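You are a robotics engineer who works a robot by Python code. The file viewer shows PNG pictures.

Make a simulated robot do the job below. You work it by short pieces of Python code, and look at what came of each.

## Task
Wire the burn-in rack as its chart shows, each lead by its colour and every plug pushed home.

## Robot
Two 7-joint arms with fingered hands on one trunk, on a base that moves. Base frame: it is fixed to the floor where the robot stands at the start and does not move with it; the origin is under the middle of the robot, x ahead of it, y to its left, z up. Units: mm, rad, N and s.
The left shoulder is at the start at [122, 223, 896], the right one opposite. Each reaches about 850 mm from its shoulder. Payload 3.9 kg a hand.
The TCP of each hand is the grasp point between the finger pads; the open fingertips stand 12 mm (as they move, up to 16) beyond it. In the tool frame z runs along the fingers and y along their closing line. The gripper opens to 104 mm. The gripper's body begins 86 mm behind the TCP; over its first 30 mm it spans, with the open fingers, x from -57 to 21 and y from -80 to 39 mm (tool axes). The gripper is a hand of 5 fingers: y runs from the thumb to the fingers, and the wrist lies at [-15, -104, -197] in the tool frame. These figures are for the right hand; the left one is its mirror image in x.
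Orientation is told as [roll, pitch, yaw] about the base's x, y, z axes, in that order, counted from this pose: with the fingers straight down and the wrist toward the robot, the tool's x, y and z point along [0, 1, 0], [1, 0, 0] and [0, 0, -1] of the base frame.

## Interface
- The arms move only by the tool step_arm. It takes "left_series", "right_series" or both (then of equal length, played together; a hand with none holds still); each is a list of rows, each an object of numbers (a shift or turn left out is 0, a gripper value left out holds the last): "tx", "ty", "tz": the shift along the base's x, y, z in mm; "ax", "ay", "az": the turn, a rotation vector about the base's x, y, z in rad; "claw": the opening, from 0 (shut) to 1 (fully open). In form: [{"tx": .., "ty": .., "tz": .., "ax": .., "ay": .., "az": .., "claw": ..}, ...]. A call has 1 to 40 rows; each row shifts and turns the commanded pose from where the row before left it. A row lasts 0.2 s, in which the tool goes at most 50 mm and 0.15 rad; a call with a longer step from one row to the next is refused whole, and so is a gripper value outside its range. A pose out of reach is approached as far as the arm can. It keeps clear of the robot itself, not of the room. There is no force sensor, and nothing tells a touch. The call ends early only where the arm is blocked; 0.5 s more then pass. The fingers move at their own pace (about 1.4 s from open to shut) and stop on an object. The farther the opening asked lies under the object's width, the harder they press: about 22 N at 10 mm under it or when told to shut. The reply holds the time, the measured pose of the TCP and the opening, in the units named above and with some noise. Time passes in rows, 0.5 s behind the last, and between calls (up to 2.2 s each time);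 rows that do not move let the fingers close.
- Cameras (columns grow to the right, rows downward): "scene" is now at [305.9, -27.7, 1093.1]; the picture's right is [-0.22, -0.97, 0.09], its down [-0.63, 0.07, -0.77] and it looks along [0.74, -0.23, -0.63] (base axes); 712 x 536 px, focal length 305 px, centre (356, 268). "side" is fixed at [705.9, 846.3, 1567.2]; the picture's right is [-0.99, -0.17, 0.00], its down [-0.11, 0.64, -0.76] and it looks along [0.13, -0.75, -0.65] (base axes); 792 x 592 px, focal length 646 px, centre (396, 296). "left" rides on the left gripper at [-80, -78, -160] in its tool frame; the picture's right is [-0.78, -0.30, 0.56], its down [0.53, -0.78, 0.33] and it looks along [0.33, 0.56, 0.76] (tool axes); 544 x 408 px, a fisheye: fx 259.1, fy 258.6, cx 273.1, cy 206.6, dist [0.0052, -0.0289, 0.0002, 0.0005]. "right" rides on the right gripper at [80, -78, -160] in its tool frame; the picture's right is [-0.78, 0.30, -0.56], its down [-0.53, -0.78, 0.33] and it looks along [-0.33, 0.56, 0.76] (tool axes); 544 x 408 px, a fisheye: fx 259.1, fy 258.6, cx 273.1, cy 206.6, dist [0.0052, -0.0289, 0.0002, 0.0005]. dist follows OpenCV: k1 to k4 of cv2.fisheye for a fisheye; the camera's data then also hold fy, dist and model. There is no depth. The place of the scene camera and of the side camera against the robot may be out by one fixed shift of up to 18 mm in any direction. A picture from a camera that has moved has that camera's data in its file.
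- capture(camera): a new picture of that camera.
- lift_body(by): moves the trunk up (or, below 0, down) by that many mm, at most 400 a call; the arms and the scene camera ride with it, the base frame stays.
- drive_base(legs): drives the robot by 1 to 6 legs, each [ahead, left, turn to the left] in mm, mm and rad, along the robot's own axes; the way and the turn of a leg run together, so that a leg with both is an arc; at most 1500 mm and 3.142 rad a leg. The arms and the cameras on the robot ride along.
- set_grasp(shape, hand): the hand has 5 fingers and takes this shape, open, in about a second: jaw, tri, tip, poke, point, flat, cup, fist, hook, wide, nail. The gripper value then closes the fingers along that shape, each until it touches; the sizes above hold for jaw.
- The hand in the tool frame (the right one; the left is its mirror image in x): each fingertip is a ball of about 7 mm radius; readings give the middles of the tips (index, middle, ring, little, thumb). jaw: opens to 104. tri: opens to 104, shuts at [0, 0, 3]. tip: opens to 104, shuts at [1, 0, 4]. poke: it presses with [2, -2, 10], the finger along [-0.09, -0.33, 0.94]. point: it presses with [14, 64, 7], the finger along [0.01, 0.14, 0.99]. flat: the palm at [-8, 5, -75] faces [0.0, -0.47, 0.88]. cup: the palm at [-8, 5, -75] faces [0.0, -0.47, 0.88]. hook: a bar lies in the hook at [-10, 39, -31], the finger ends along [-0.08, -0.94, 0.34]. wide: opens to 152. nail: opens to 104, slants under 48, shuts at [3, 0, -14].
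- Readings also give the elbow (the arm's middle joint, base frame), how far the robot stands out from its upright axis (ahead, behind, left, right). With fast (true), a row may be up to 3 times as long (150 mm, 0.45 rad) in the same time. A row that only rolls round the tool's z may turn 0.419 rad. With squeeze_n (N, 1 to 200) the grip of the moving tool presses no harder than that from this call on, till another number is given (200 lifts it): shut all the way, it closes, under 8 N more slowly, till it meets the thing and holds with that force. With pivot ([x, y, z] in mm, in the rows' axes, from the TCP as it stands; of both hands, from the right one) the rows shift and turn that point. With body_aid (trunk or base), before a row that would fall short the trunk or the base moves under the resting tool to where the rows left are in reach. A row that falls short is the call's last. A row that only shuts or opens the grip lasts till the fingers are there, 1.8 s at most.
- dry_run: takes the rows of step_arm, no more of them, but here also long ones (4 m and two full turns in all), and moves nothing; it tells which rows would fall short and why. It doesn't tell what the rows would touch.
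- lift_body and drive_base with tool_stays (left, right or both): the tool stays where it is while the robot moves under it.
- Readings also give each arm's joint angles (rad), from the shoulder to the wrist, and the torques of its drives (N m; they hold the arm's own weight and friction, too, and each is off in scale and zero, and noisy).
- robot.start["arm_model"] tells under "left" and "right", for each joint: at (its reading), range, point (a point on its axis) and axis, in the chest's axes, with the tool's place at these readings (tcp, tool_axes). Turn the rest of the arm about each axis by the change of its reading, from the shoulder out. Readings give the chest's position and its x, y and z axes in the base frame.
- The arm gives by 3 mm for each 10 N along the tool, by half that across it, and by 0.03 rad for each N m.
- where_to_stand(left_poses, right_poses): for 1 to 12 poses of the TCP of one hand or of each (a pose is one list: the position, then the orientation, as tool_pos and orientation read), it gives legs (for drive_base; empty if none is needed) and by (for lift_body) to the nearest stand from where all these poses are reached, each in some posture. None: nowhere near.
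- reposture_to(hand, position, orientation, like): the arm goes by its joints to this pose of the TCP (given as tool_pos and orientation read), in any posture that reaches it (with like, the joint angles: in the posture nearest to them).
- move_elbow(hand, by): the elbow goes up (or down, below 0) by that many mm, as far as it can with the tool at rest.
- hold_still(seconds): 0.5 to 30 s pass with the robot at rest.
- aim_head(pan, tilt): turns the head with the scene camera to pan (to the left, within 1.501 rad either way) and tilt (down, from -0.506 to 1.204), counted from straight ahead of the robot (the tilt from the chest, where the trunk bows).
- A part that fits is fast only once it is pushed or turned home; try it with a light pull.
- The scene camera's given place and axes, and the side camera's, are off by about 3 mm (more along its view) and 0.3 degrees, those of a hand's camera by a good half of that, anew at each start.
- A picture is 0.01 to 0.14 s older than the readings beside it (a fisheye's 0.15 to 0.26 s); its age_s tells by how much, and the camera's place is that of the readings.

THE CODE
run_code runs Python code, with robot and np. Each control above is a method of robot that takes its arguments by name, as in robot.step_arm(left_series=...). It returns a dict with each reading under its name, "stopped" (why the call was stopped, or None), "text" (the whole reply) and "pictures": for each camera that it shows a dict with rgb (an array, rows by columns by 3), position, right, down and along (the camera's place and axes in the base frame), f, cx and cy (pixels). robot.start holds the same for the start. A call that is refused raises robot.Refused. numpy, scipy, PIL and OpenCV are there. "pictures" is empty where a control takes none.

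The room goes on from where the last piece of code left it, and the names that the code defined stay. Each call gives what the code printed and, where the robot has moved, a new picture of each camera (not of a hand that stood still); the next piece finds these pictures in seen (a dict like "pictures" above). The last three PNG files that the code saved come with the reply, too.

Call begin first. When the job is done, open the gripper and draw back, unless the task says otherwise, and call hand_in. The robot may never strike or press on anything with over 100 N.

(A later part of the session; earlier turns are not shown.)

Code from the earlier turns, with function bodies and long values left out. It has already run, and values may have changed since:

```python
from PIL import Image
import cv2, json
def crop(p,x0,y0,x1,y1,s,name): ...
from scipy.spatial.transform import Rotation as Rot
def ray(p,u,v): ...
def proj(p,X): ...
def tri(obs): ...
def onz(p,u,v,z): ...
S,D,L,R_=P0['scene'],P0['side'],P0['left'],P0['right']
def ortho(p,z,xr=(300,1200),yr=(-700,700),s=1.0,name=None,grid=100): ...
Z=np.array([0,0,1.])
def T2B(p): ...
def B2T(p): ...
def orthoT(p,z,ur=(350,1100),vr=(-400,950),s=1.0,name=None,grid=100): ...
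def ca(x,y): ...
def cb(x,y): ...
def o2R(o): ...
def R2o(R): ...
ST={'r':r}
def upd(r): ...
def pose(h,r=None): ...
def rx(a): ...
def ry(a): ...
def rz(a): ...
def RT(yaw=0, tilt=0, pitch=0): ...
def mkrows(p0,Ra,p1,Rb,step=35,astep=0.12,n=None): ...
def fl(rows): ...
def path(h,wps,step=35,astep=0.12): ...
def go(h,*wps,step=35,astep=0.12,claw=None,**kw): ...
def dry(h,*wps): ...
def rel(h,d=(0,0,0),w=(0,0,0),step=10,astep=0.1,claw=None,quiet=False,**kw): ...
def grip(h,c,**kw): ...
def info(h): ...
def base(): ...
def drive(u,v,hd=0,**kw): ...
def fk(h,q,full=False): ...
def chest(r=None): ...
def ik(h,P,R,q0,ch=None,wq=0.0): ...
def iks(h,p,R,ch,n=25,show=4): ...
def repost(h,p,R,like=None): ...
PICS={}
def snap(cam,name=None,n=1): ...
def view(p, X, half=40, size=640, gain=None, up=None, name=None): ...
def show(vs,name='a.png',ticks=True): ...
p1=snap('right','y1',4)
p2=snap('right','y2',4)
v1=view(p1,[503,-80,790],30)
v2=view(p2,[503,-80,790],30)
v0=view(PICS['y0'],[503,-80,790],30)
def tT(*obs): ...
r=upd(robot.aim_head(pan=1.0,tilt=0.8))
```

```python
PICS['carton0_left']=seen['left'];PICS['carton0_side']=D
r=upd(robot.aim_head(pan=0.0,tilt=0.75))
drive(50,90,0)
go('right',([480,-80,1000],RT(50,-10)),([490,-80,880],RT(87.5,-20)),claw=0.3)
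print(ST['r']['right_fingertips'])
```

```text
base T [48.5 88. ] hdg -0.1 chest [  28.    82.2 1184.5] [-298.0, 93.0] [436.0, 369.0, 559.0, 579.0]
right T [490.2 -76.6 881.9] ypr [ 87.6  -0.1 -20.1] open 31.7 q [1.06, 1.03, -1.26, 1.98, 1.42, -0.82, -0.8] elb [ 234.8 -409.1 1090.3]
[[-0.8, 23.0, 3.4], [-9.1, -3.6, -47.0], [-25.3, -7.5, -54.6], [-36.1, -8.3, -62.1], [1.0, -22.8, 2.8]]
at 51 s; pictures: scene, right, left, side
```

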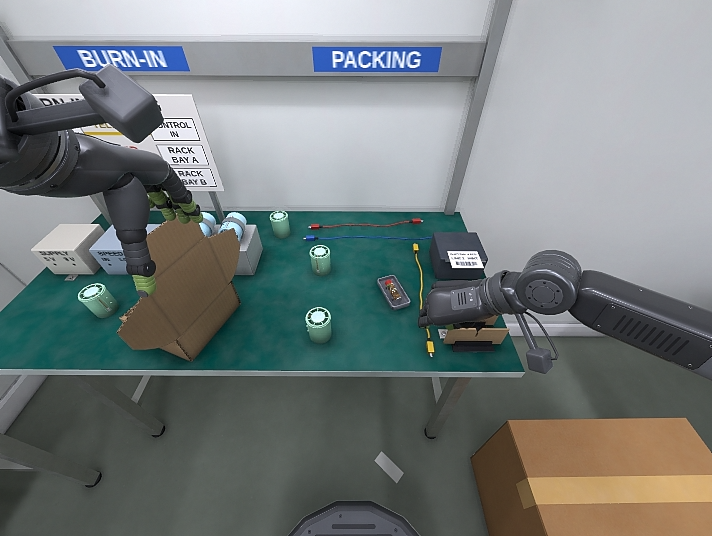

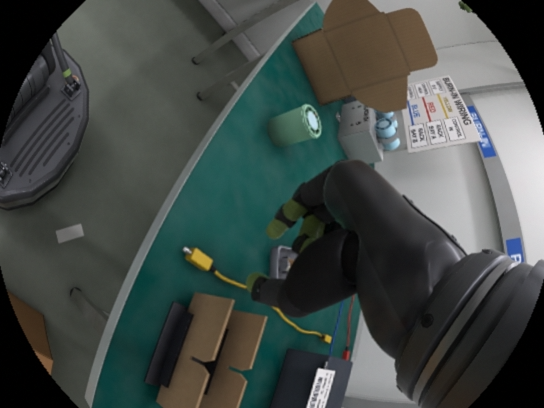

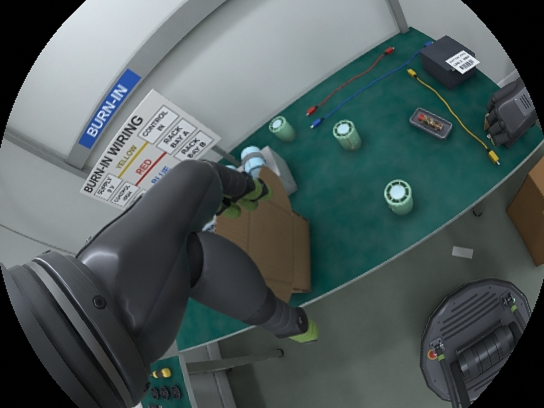

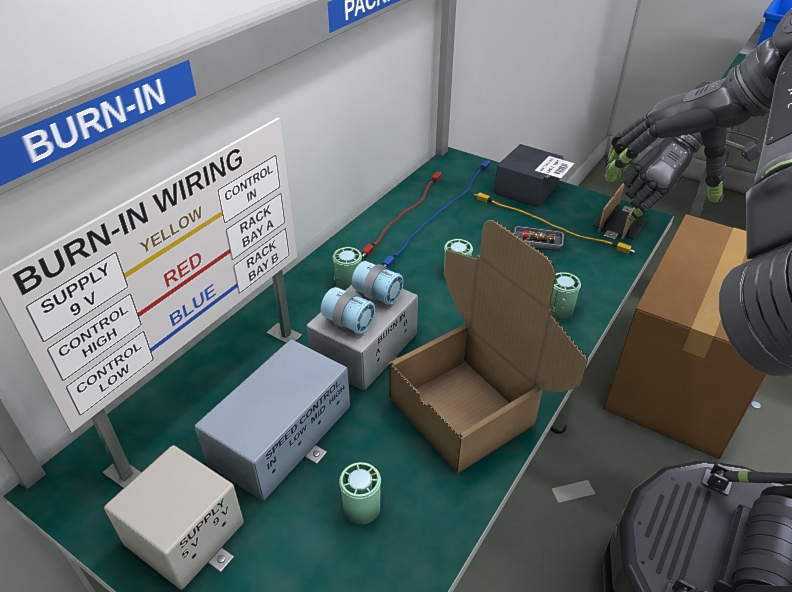

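```python
np.set_printoptions(precision=2,suppress=True,linewidth=160)
for i in range(5):
    r=upd(robot.hold_still(seconds=0.5));print(B2T(r['right_tool_pos']),r['right_orientation'],r['robot x, y, heading'],r['right_joint torques'])
for i in range(3):
    p=snap('right');print(B2T(p['position']),p['along'].tolist())
p3=snap('right','y3',3)
v3=view(p3,[503,-80,790],30)
va=view(p3,[535,-130,810],70);vb=view(PICS['y0'],[535,-130,810],70)
show([v3],'a.png');show([va,vb],'b.png')
```

```text
[490.33 -76.64 882.3 ] [-0.35, -0.002, 1.116] [79.6, 61.4, -0.412] [12.41, 4.44, 6.08, 2.04, 0.07, 0.57, -0.09]
[490.33 -76.64 882.4 ] [-0.35, -0.002, 1.116] [79.6, 61.4, -0.412] [12.12, 4.5, 6.16, 1.9, 0.12, 0.59, -0.12]
[490.33 -76.64 882.4 ] [-0.35, -0.002, 1.116] [79.6, 61.4, -0.412] [12.04, 4.34, 6.11, 1.8, 0.1, 0.58, -0.12]
[490.33 -76.64 882.4 ] [-0.35, -0.002, 1.116] [79.6, 61.4, -0.412] [12.04, 4.08, 6.13, 1.84, 0.11, 0.59, -0.12]
[490.33 -76.64 882.4 ] [-0.35, -0.002, 1.116] [79.6, 61.4, -0.412] [12.06, 4.25, 6.21, 1.92, 0.11, 0.58, -0.12]
[ 355.01 -148.89 1003.9 ] [0.7624, 0.2484, -0.5975]
[ 355.01 -148.89 1003.9 ] [0.7624, 0.2484, -0.5975]
[ 355.01 -148.89 1003.9 ] [0.7624, 0.2484, -0.5975]
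at 53 s; pictures: scene, side, a.png, b.png
```

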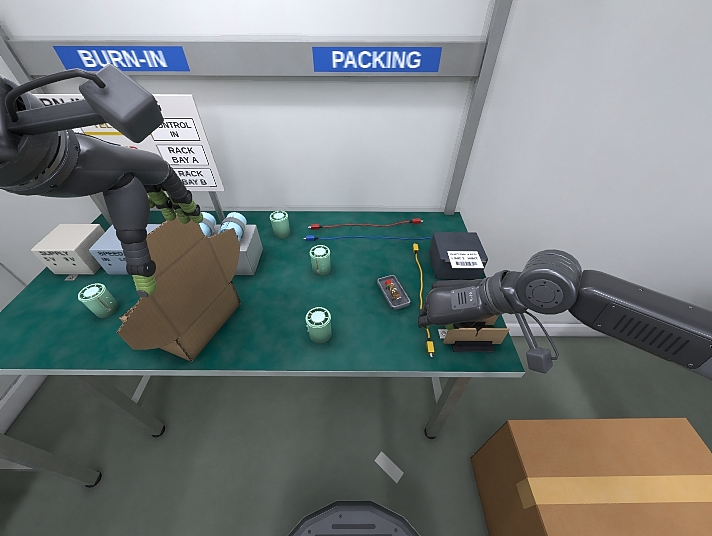

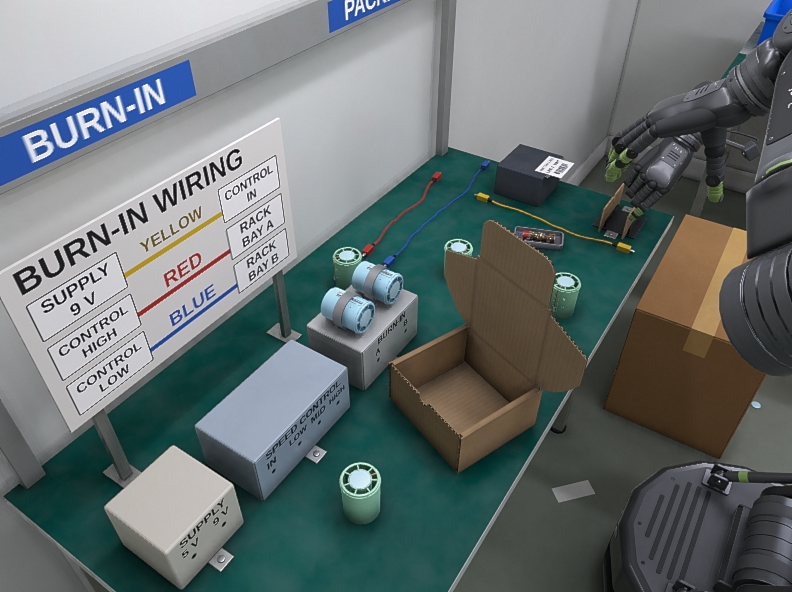

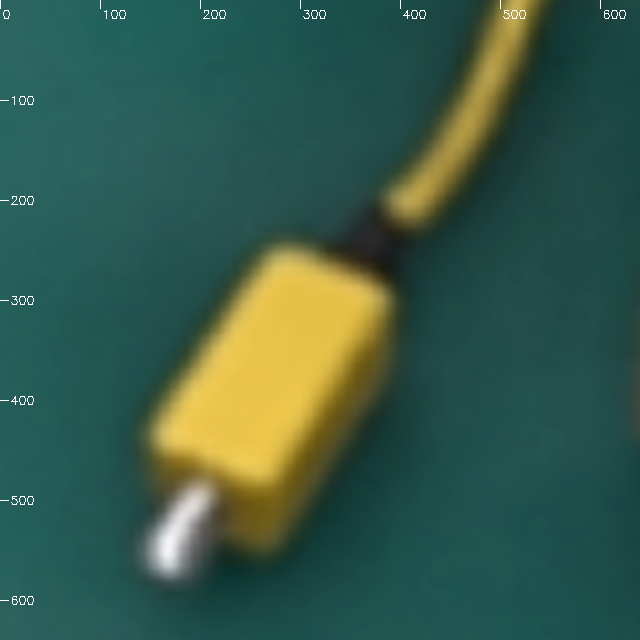

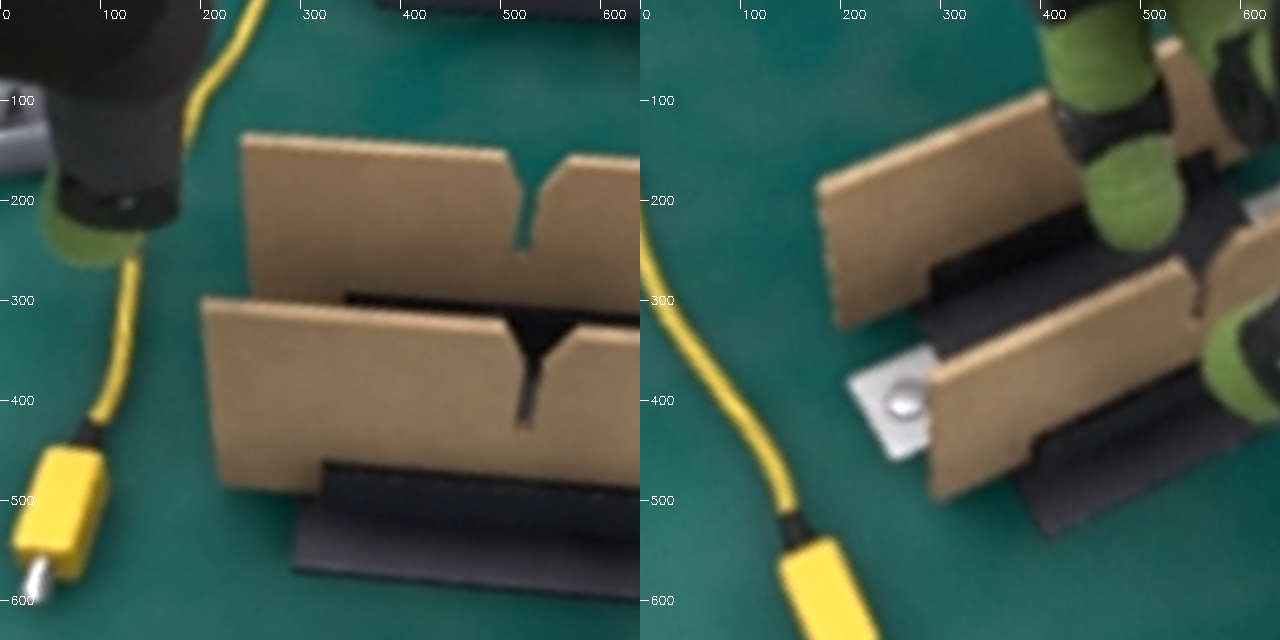

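```python
np.set_printoptions(precision=1,suppress=True,linewidth=160)
def oz(v,x,y,z): return B2T(onz(v,x,y,z))
print([oz(v3,*q,792.5) for q in [(145,440),(272,485),(398,285),(275,240)]])
print(tT((va,202,302),(vb,290,375)),tT((va,243,137),(vb,178,188)))
go('right',([495,-80,835],RT(87.5,-20)),step=20)
p=snap('right',n=2);v=view(p,[497,-80,800],45);show([v],'a.png')
```

```text
[array([482.4, -72.3, 792.5]), array([482.8, -84.7, 792.5]), array([508.1, -85.7, 792.5]), array([508.1, -72.9, 792.5])]
(array([ 510.5, -110.6,  839.6]), array([0.6, 0.6])) (array([ 561.2, -110.6,  838.5]), array([0.3, 0.3]))
right T [493.9 -81.1 833. ] ypr [ 87.4  -0.1 -20.1] open 31.7 q [0.98, 1.0, -1.29, 1.89, 1.4, -0.74, -0.88] elb [ 231.  -401.6 1074.8]
at 55 s; pictures: scene, right, side, a.png
```

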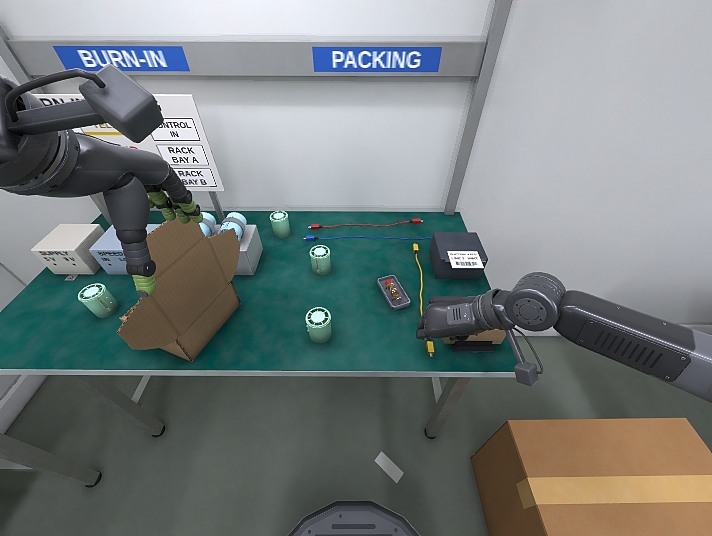

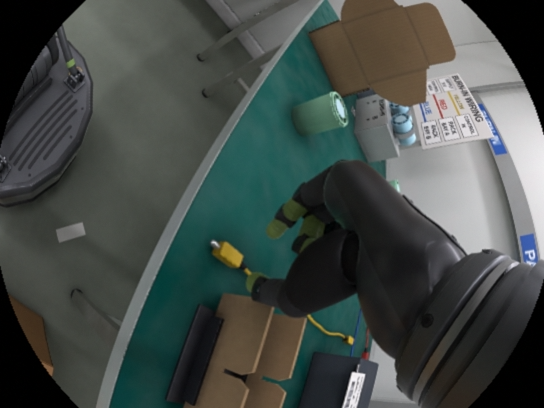

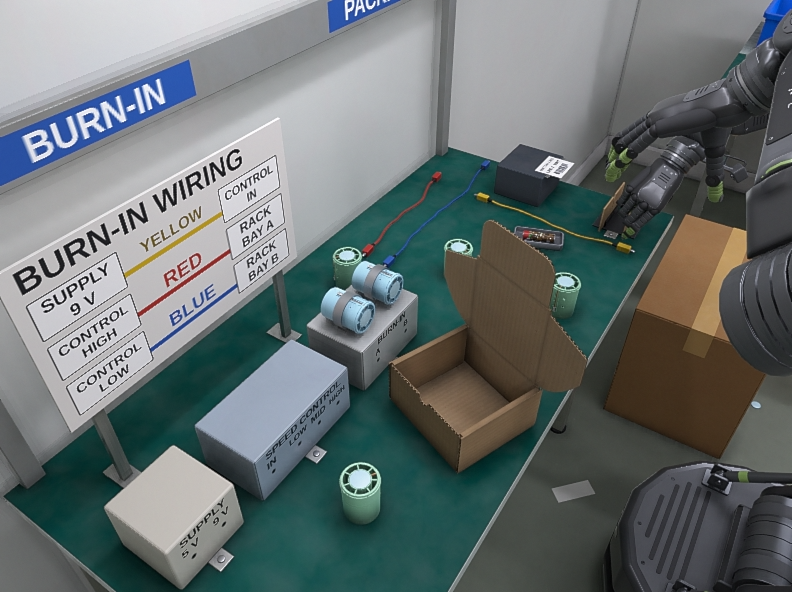

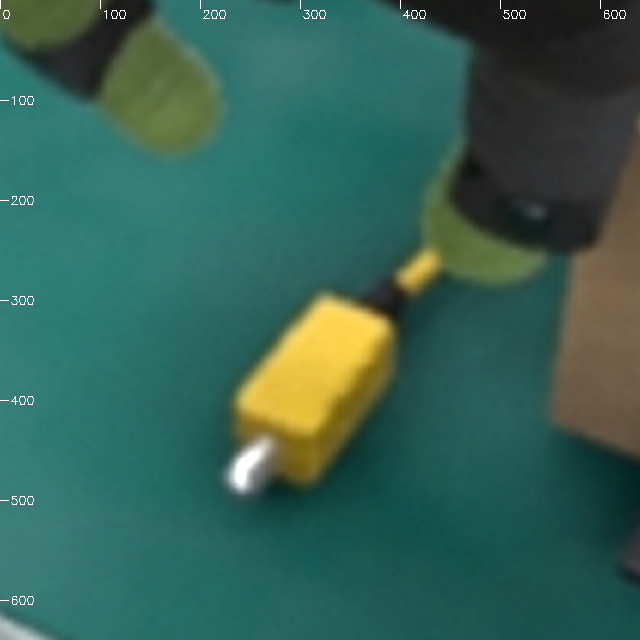

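```python
print([oz(v,*q,792.5) for q in [(235,405),(315,430),(395,320),(320,293)]])
def fine(h,p,R=None,tol=0.4,n=3):
    for i in range(n):
        P,Q=pose(h);Rr=Q if R is None else R
        if np.linalg.norm(T2B(p)-P)<tol and Rot.from_matrix(Rr@Q.T).magnitude()<0.006: break
        upd(robot.step_arm(**{h+'_series':fl(mkrows(P,Q,T2B(p),Rr,8,0.05))}))
    info(h)
fine('right',[494.5,-79,801],RT(88.5,-20))
for i in range(5):
    r=rel('right',(0,0,-2),quiet=True);print(B2T(r['right_tool_pos']),r['right_joint torques'],r['right_fingertips'][0],r['right_fingertips'][4])
p=snap('right',n=2);v=view(p,[497,-80,790],35);show([v],'a.png')
```

```text
[array([483.2, -73.9, 792.5]), array([484.4, -86. , 792.5]), array([508.8, -86.2, 792.5]), array([508.6, -73.8, 792.5])]
right T [495.2 -79.1 801.6] ypr [ 88.5   0.4 -20.4] open 31.7 q [0.95, 0.96, -1.33, 1.83, 1.38, -0.68, -0.93] elb [ 232.2 -394.9 1063.4]
[495.2 -79.6 798.4] [12.09, 4.33, 6.0, 2.33, 0.23, 0.57, -0.16] [-0.8, 23.0, 3.4] [1.0, -22.8, 2.8]
[494.  -78.5 796.7] [11.81, 5.26, 5.75, 2.84, 0.07, 0.6, -0.09] [-0.8, 23.0, 3.4] [1.0, -22.8, 2.8]
[494.7 -79.4 793.8] [11.78, 4.33, 5.75, 2.35, 0.1, 0.63, -0.16] [-0.8, 23.0, 3.4] [1.0, -22.8, 2.8]
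[494.6 -78.7 793.2] [11.82, 5.36, 5.77, 2.86, 0.07, 0.58, -0.07] [-0.8, 23.0, 3.4] [1.0, -22.8, 2.8]
[494.6 -78.5 792.8] [10.9, 4.44, 5.2, 1.6, 0.07, 0.37, -0.19] [0.6, 21.9, 3.9] [1.0, -22.8, 2.8]
at 60 s; pictures: scene, right, side, a.png
```

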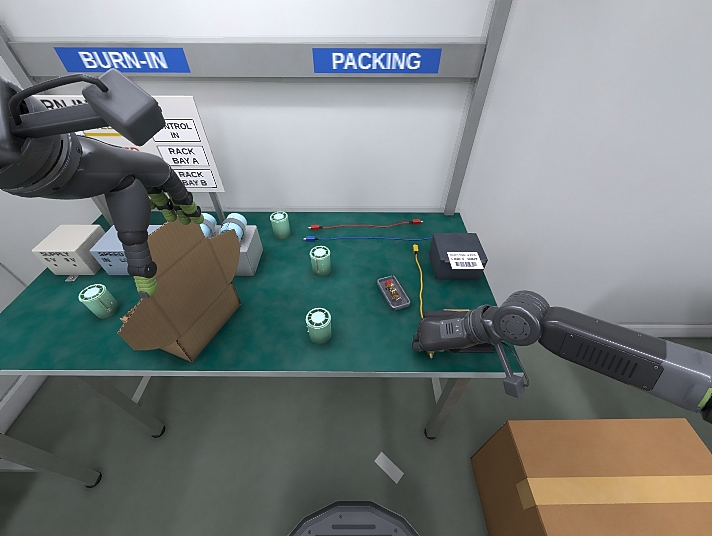

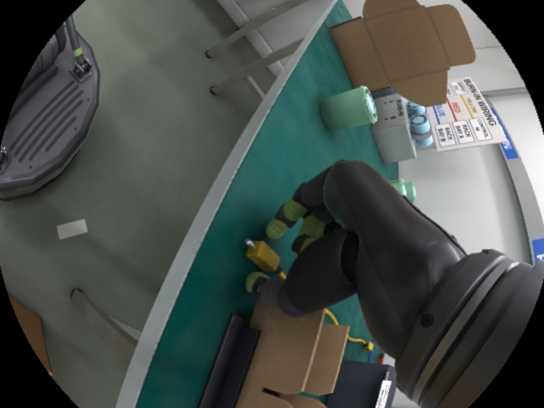

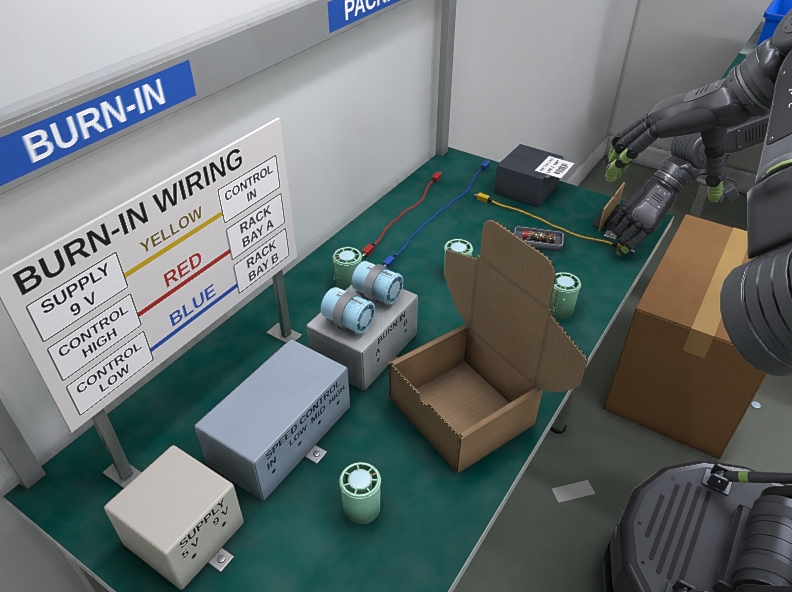

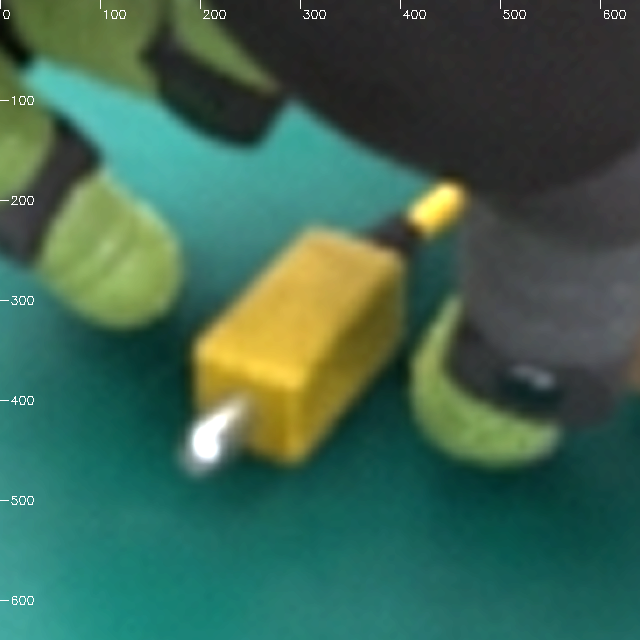

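```python
rel('right',(0,0,2))
grip('right',0.0)
p=snap('right',n=2);v=view(p,[497,-80,790],35)
rel('right',(0,0,20),step=7);print(ST['r']['right_opening'],ST['r']['right_fingertips'])
p=snap('right',n=2);v2=view(p,B2T(pose('right')[0]),35);show([v,v2],'a.png')
```

```text
right T [494.5 -78.3 793.6] ypr [ 88.5   0.4 -20.3] open 29.2 q [0.93, 0.95, -1.34, 1.81, 1.38, -0.66, -0.95] elb [ 234.4 -394.8 1059.1]
right opening 8.0 [[1.6, 9.2, 4.7], [-9.0, -2.9, -52.6], [-23.5, -6.8, -61.4], [-35.5, -8.3, -67.9], [-2.0, -12.2, 2.5]]
right T [494.1 -79.4 812.7] ypr [ 88.5   0.4 -20.3] open 8.3 q [0.96, 0.97, -1.32, 1.85, 1.38, -0.7, -0.92] elb [ 232.2 -392.8 1067. ]
8.3 [[1.9, 10.9, 4.3], [-7.5, -1.3, -59.2], [-25.1, -5.1, -64.9], [-36.5, -5.8, -71.1], [1.7, -12.4, 4.2]]
at 63 s; pictures: scene, right, side, a.png
```

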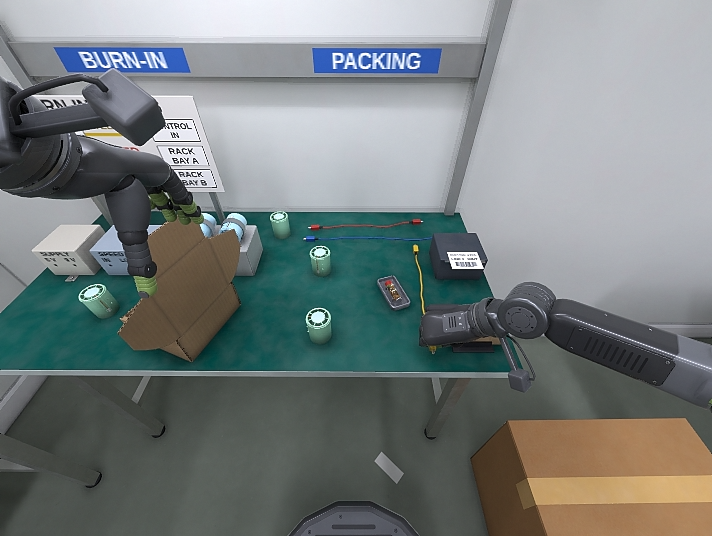

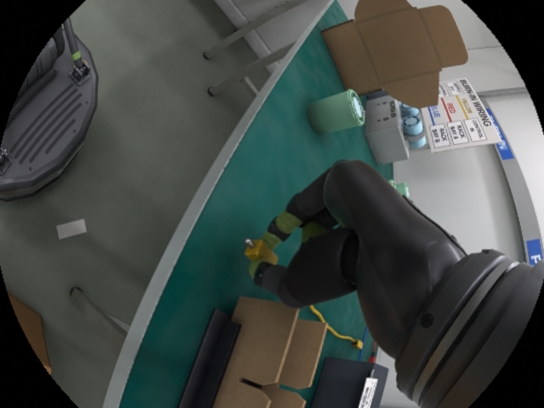

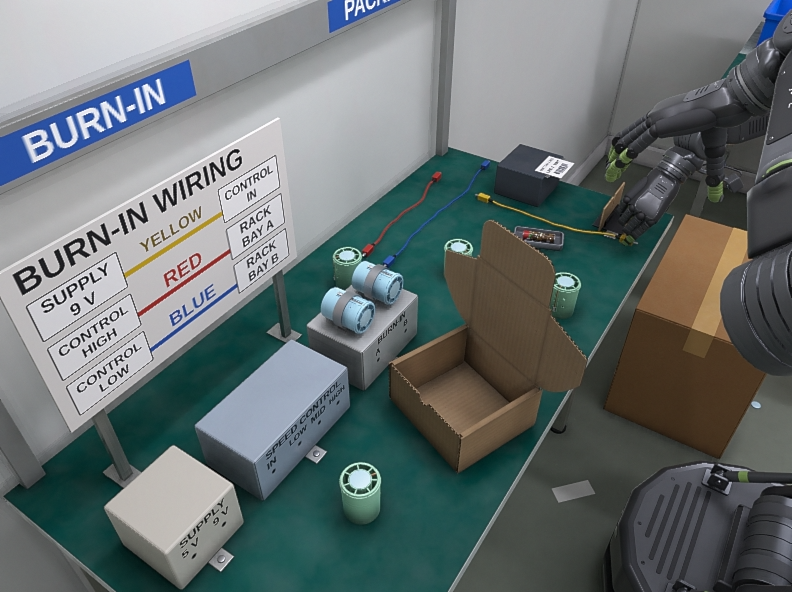

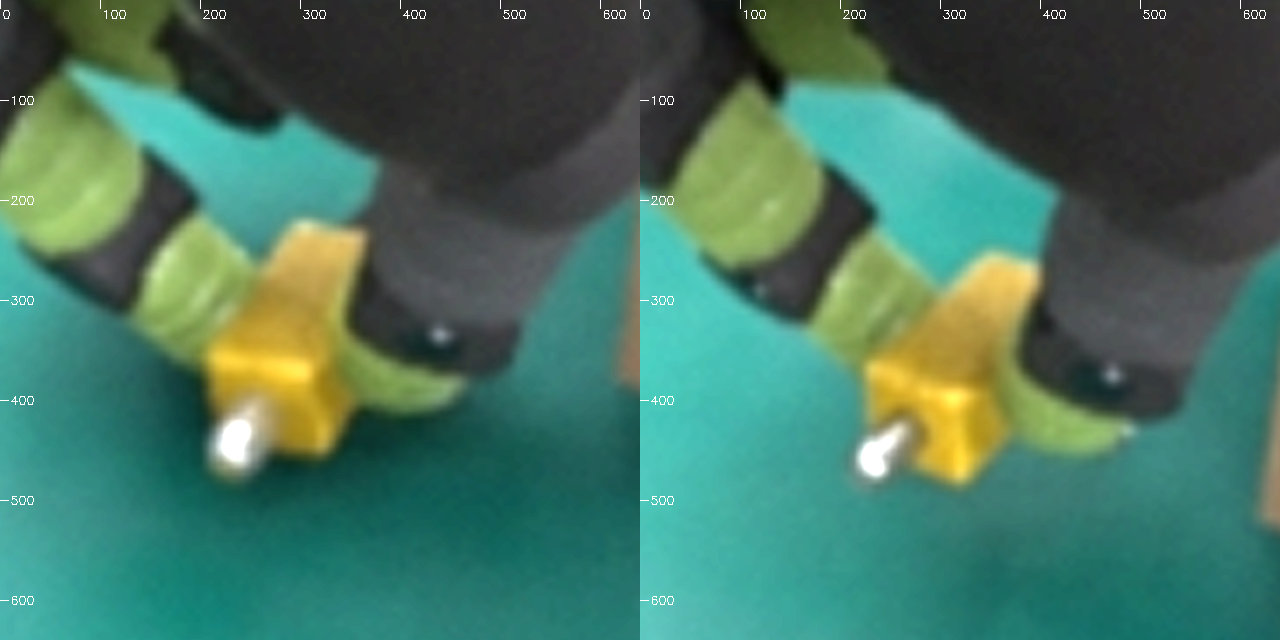

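```python
go('right',([500,-79,900],None),([570,-85,1020],None),([640,-88,1120],None),([650,-88,1230],None),step=20)
print(ST['r']['right_fingertips'])
```

```text
right T [ 650.7  -88.5 1229.6] ypr [ 88.5   0.5 -20.3] open 8.3 q [1.8, 0.51, -1.06, 0.97, 1.77, -1.57, -1.09] elb [ 353.8 -280.4 1255.9]
[[1.9, 10.9, 4.3], [-7.5, -1.3, -59.2], [-25.1, -5.1, -64.9], [-36.5, -5.8, -71.1], [1.7, -12.4, 4.2]]
at 70 s; pictures: scene, right, side
```

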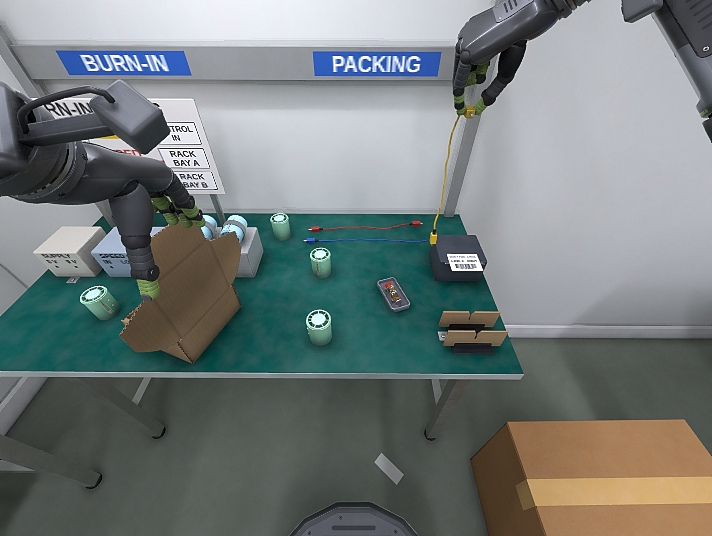

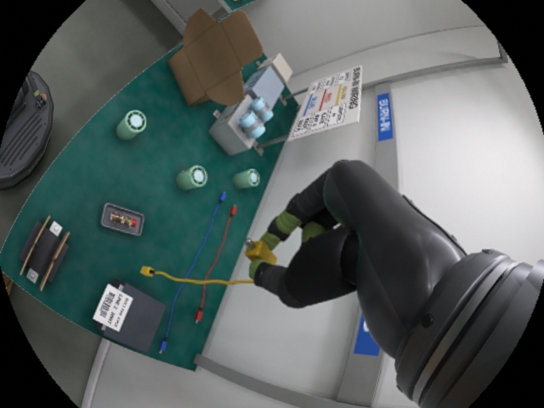

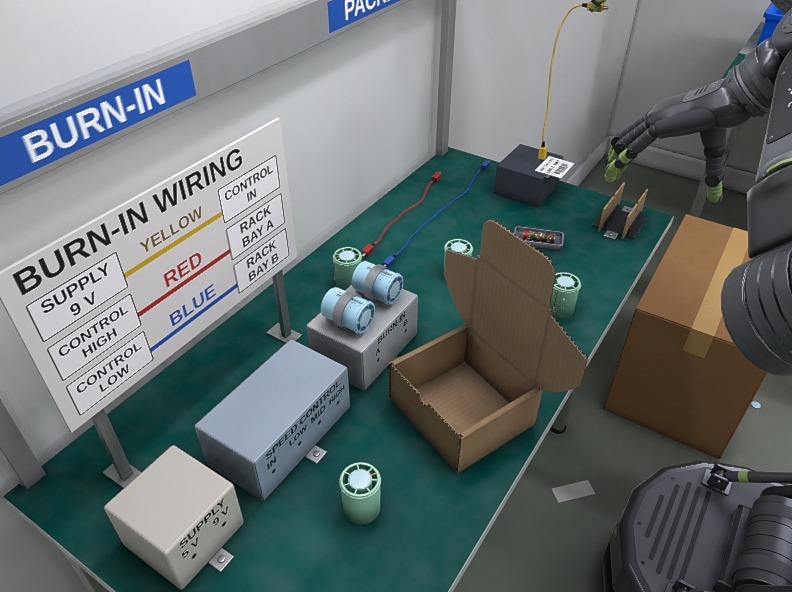

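```python
go('right',([520,-200,1240],RT(50,-20)),([420,-350,1230],RT(10,-20)),step=20,astep=0.08)
go('left',([430,560,1180],RT(-50,10)))
pl=snap('left','c1',2)
va=view(pl,[550,420,950],220);vb=view(PICS['y3'],[550,420,950],220);vc=view(PICS['carton0_left'],[550,420,950],220)
show([va,vb],'a.png');show([vc],'b.png')
```

```text
right T [ 420.2 -350.8 1231.4] ypr [ 10.4  -0.2 -19.9] open 8.4 q [1.84, 1.41, -0.99, 1.99, 1.41, -1.79, 0.17] elb [ 133.3 -456.7 1217.3]
left T [ 429.   561.4 1180.8] ypr [-50.1  -0.2   9.9] open 103.7 q [1.72, 1.51, -1.05, 1.61, 1.93, -1.61, -0.71] elb [ 104.9  635.7 1197.9]
at 80 s; pictures: scene, right, left, side, a.png, b.png
```

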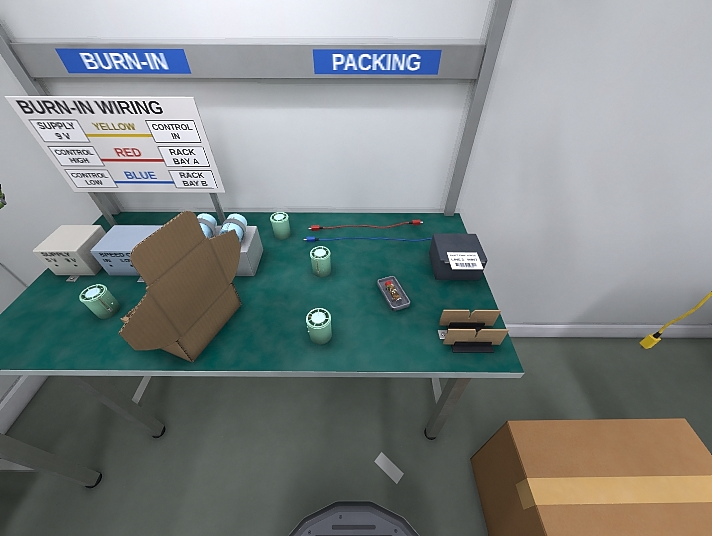

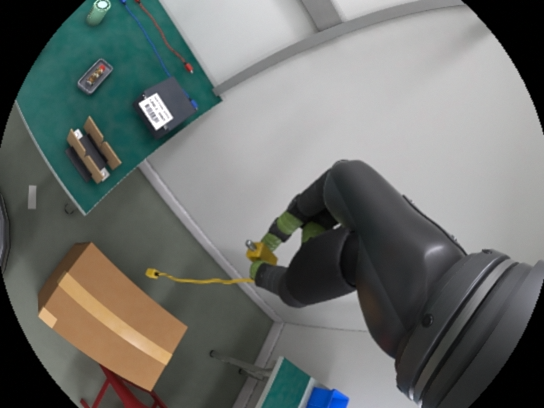

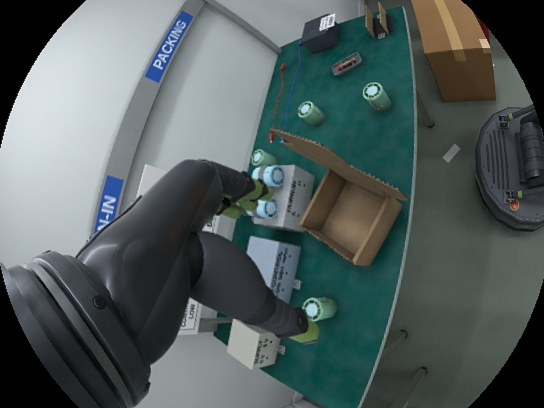

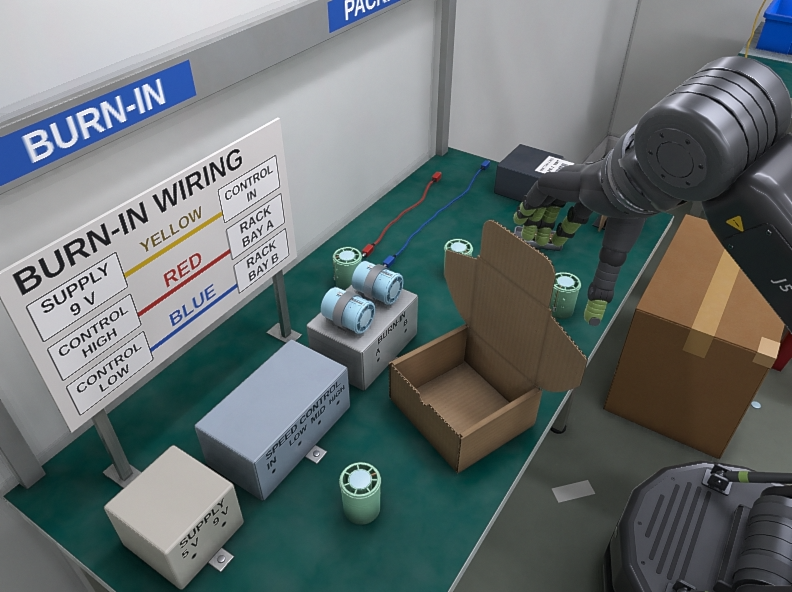

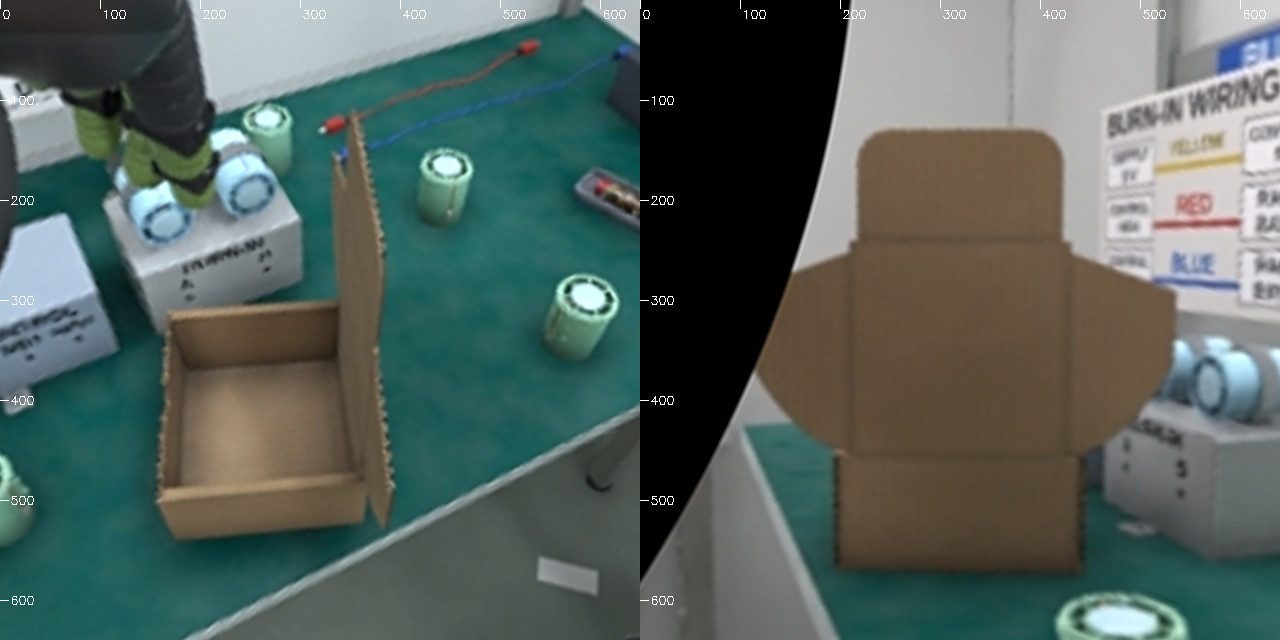

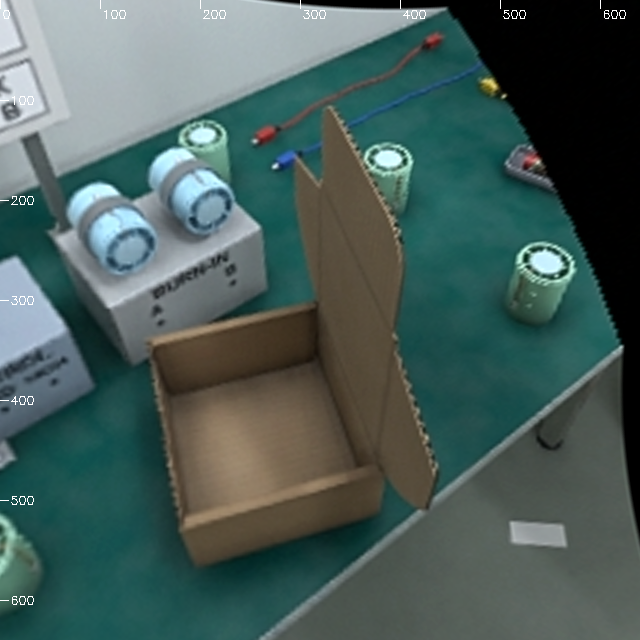

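```python
print('far flap',tT((va,334,153),(vb,535,293),(vc,296,154)))
print('near fold',tT((va,376,347),(vb,211,242),(vc,396,337)))
print('far fold',tT((va,344,165),(vb,431,243),(vc,320,181)))
print('near bottom',tT((va,364,521),(vb,196,570),(vc,380,512)))
print('near left bottom',oz(va,177,538,780.5),oz(vc,198,566,780.5))
print('left top near',tT((va,160,497),(vc,181,522)),'left top far',tT((va,169,315),(vc,150,341)))
print('far bottom',oz(vb,442,573,780.5))
print('top',tT((va,354,111),(vb,402,130),(vc,331,106)))
for n,a,c in [('fan near',(587,295),(546,261)),('fan mid',(447,164),(388,159))]: print(n,tT((va,*a),(vc,*c)))
orthoT(PICS['y0'],790,ur=(420,760),vr=(-150,250),s=2,name='a.png',grid=50)
Rg=RT(-111.7,25)
print(B2T(Rg[:,0]),B2T(Rg[:,1]),B2T(Rg[:,2]))
print(dry('left',([545,400,1150],Rg),([545,400,1040],Rg),([545,400,1140],Rg),([520,-45,1140],RT(-90,25)),([520,-45,1040],RT(-90,25))))
```

```text
far flap (array([674.7, 344.1, 973.9]), array([1.5, 4.5, 3.1]))
near fold (array([ 477.9,  421.1, 1005.3]), array([2.5, 3.6, 1.1]))
far fold (array([ 613.3,  369.4, 1007.5]), array([8.8, 6.2, 2.6]))
near bottom (array([464.3, 424.1, 782.7]), array([0.5, 1.6, 1.4]))
near left bottom [521.5 563.7 780.5] [522.3 564.2 780.5]
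left top near (array([529.7, 562.1, 847.9]), array([1.7, 1.7])) left top far (array([677.2, 501. , 858.3]), array([0.7, 0.7]))
far bottom [619.9 369.4 780.5]
top (array([ 592.4,  376.7, 1077. ]), array([1.2, 2.2, 1.6]))
fan near (array([537.2, 154.1, 843.5]), array([0., 0.]))
fan mid (array([754.2, 160.1, 834.5]), array([1., 1.]))
[ 0.8 -0.3  0.4] [-0.4 -0.9  0. ] [ 0.4 -0.2 -0.9]
every row is in reach
left fingertips at the last pose, as now bent (base frame): [[432.0, -302.0, 1034.0], [446.0, -309.0, 1040.0], [458.0, -315.0, 1051.0], [464.0, -315.0, 1075.0], [483.0, -196.0, 1038.0]]
at 80 s; pictures: scene, side, a.png
```

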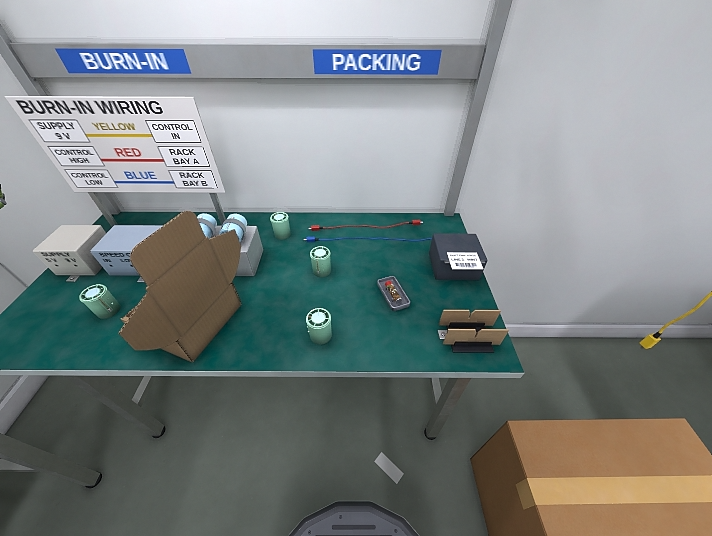

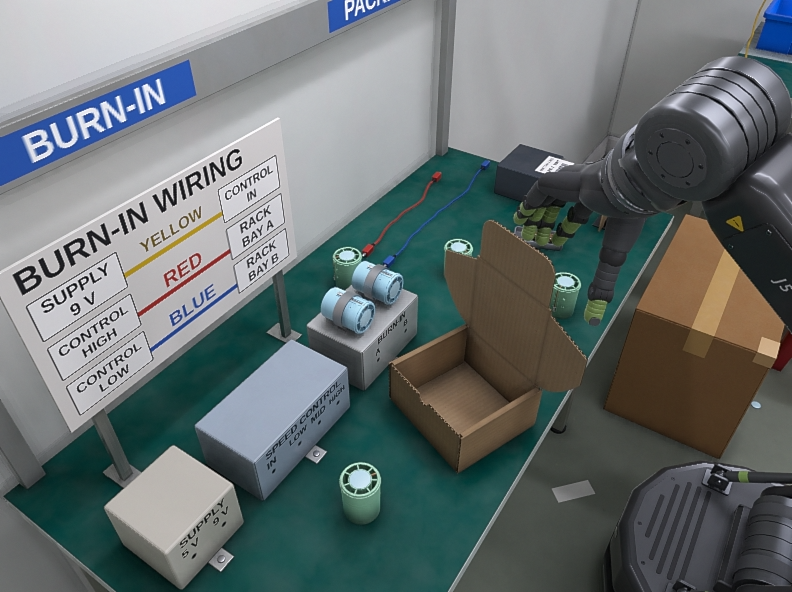

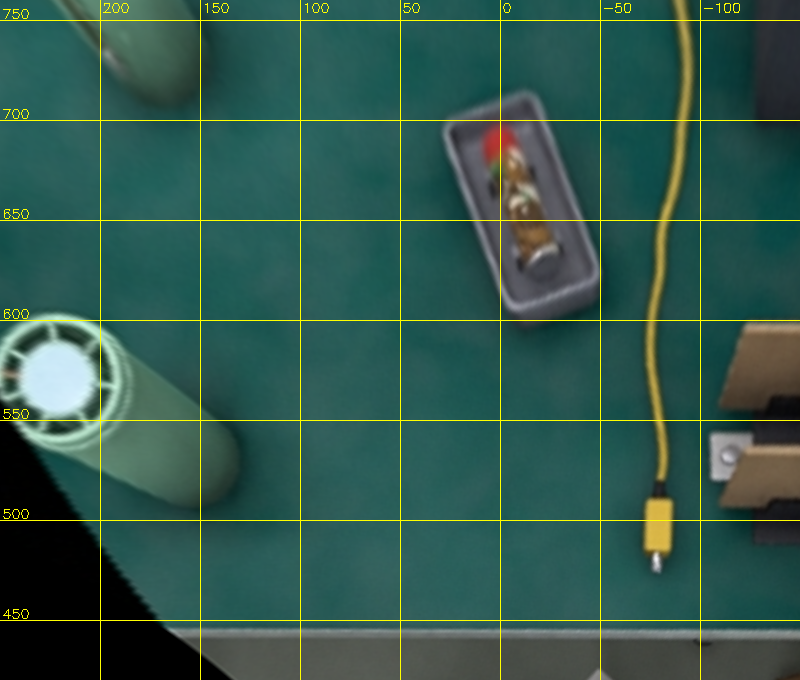

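```python
Rg=RT(-111.5,25)
go('left',([520,420,1160],Rg),([540,396.5,1110],Rg),claw=0.55)
pl=snap('left','c2',2);v=view(pl,[543,396,1060],90)
show([v],'a.png');print(ST['r']['left_fingertips'])
```

```text
left T [ 541.9  395.1 1108.8] ypr [-111.1    0.5   24.9] open 56.5 q [1.56, 1.07, -1.15, 1.42, 2.15, -1.54, -1.64] elb [ 241.2  588.1 1187.3]
[[-6.7, 35.3, 4.2], [10.9, 35.7, 4.3], [26.7, 36.1, 0.1], [43.5, 37.8, -12.4], [0.1, -35.8, 3.0]]
at 83 s; pictures: scene, left, side, a.png
```

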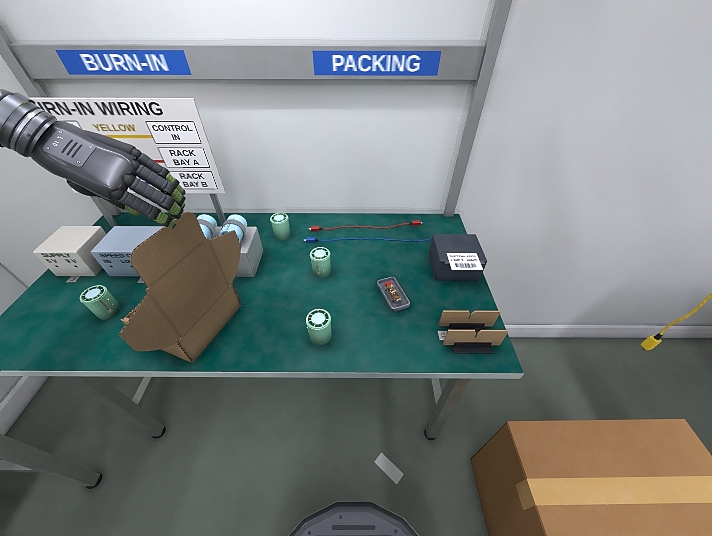

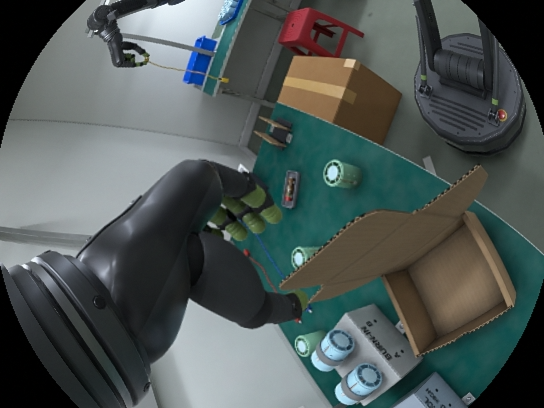

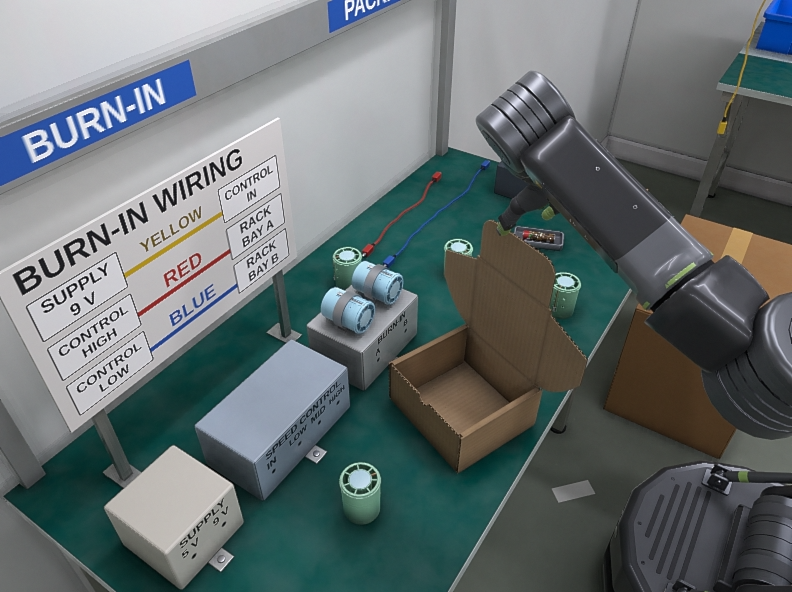

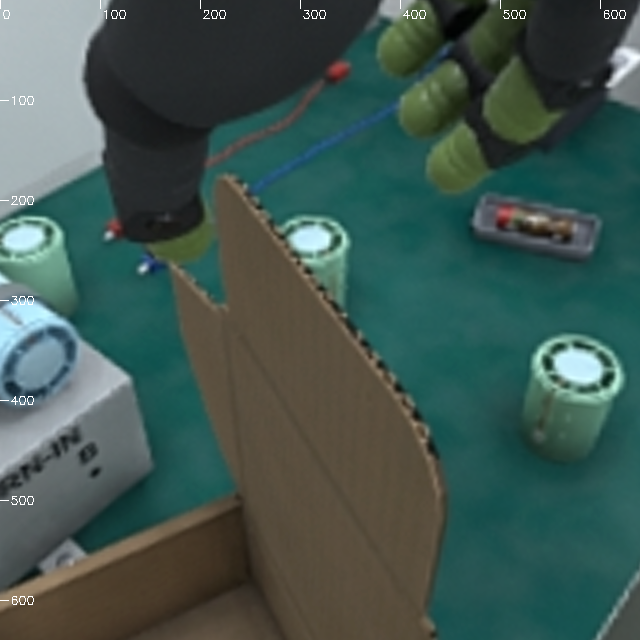

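```python
print(oz(v,245,190,1075),oz(v,420,420,1075))
go('left',([543,395.5,1038],Rg),step=15);fine('left',[543,395.5,1036],Rg,tol=0.8,n=2)
r=upd(robot.step_arm(left_series=[{'claw':c} for c in [0.45,0.35,0.25,0.18,0.12,0.06,0.0,0.0]]));print(r['left_opening'],r['left_fingertips'])
info('left');PICS['carton_grasp_side']=snap('side')
rel('left',(0,0,12),step=4);print(ST['r']['left_opening'],ST['r']['left_fingertips'])
```

```text
[ 587.   379.7 1075. ] [ 495.   417.2 1075. ]
left T [ 541.4  395.4 1038. ] ypr [-111.7   -0.2   25.3] open 56.5 q [1.41, 1.11, -1.19, 1.46, 2.15, -1.41, -1.76] elb [ 226.9  593.5 1164.5]
left T [ 543.2  395.1 1036. ] ypr [-111.     0.    24.5] open 56.5 q [1.42, 1.1, -1.19, 1.46, 2.13, -1.42, -1.74] elb [ 231.4  594.1 1165.8]
5.0 [[-5.2, 8.8, 3.0], [11.5, 8.5, 3.3], [28.1, 7.4, 0.1], [42.7, 6.9, -11.9], [-0.6, -4.2, -0.2]]
left T [ 543.3  395.1 1036. ] ypr [-111.     0.    24.5] open 5.0 q [1.42, 1.1, -1.19, 1.46, 2.13, -1.42, -1.74] elb [ 230.6  593.2 1166. ]
left T [ 543.5  397.1 1048.6] ypr [-111.    -0.1   24.5] open 4.3 q [1.44, 1.1, -1.18, 1.45, 2.13, -1.44, -1.73] elb [ 231.8  590.3 1168.1]
4.3 [[-5.4, 8.9, 4.2], [11.3, 6.7, 2.3], [28.1, 4.8, -0.1], [42.5, 5.9, -12.4], [-0.6, -4.2, -0.2]]
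at 92 s; pictures: scene, left, side
```

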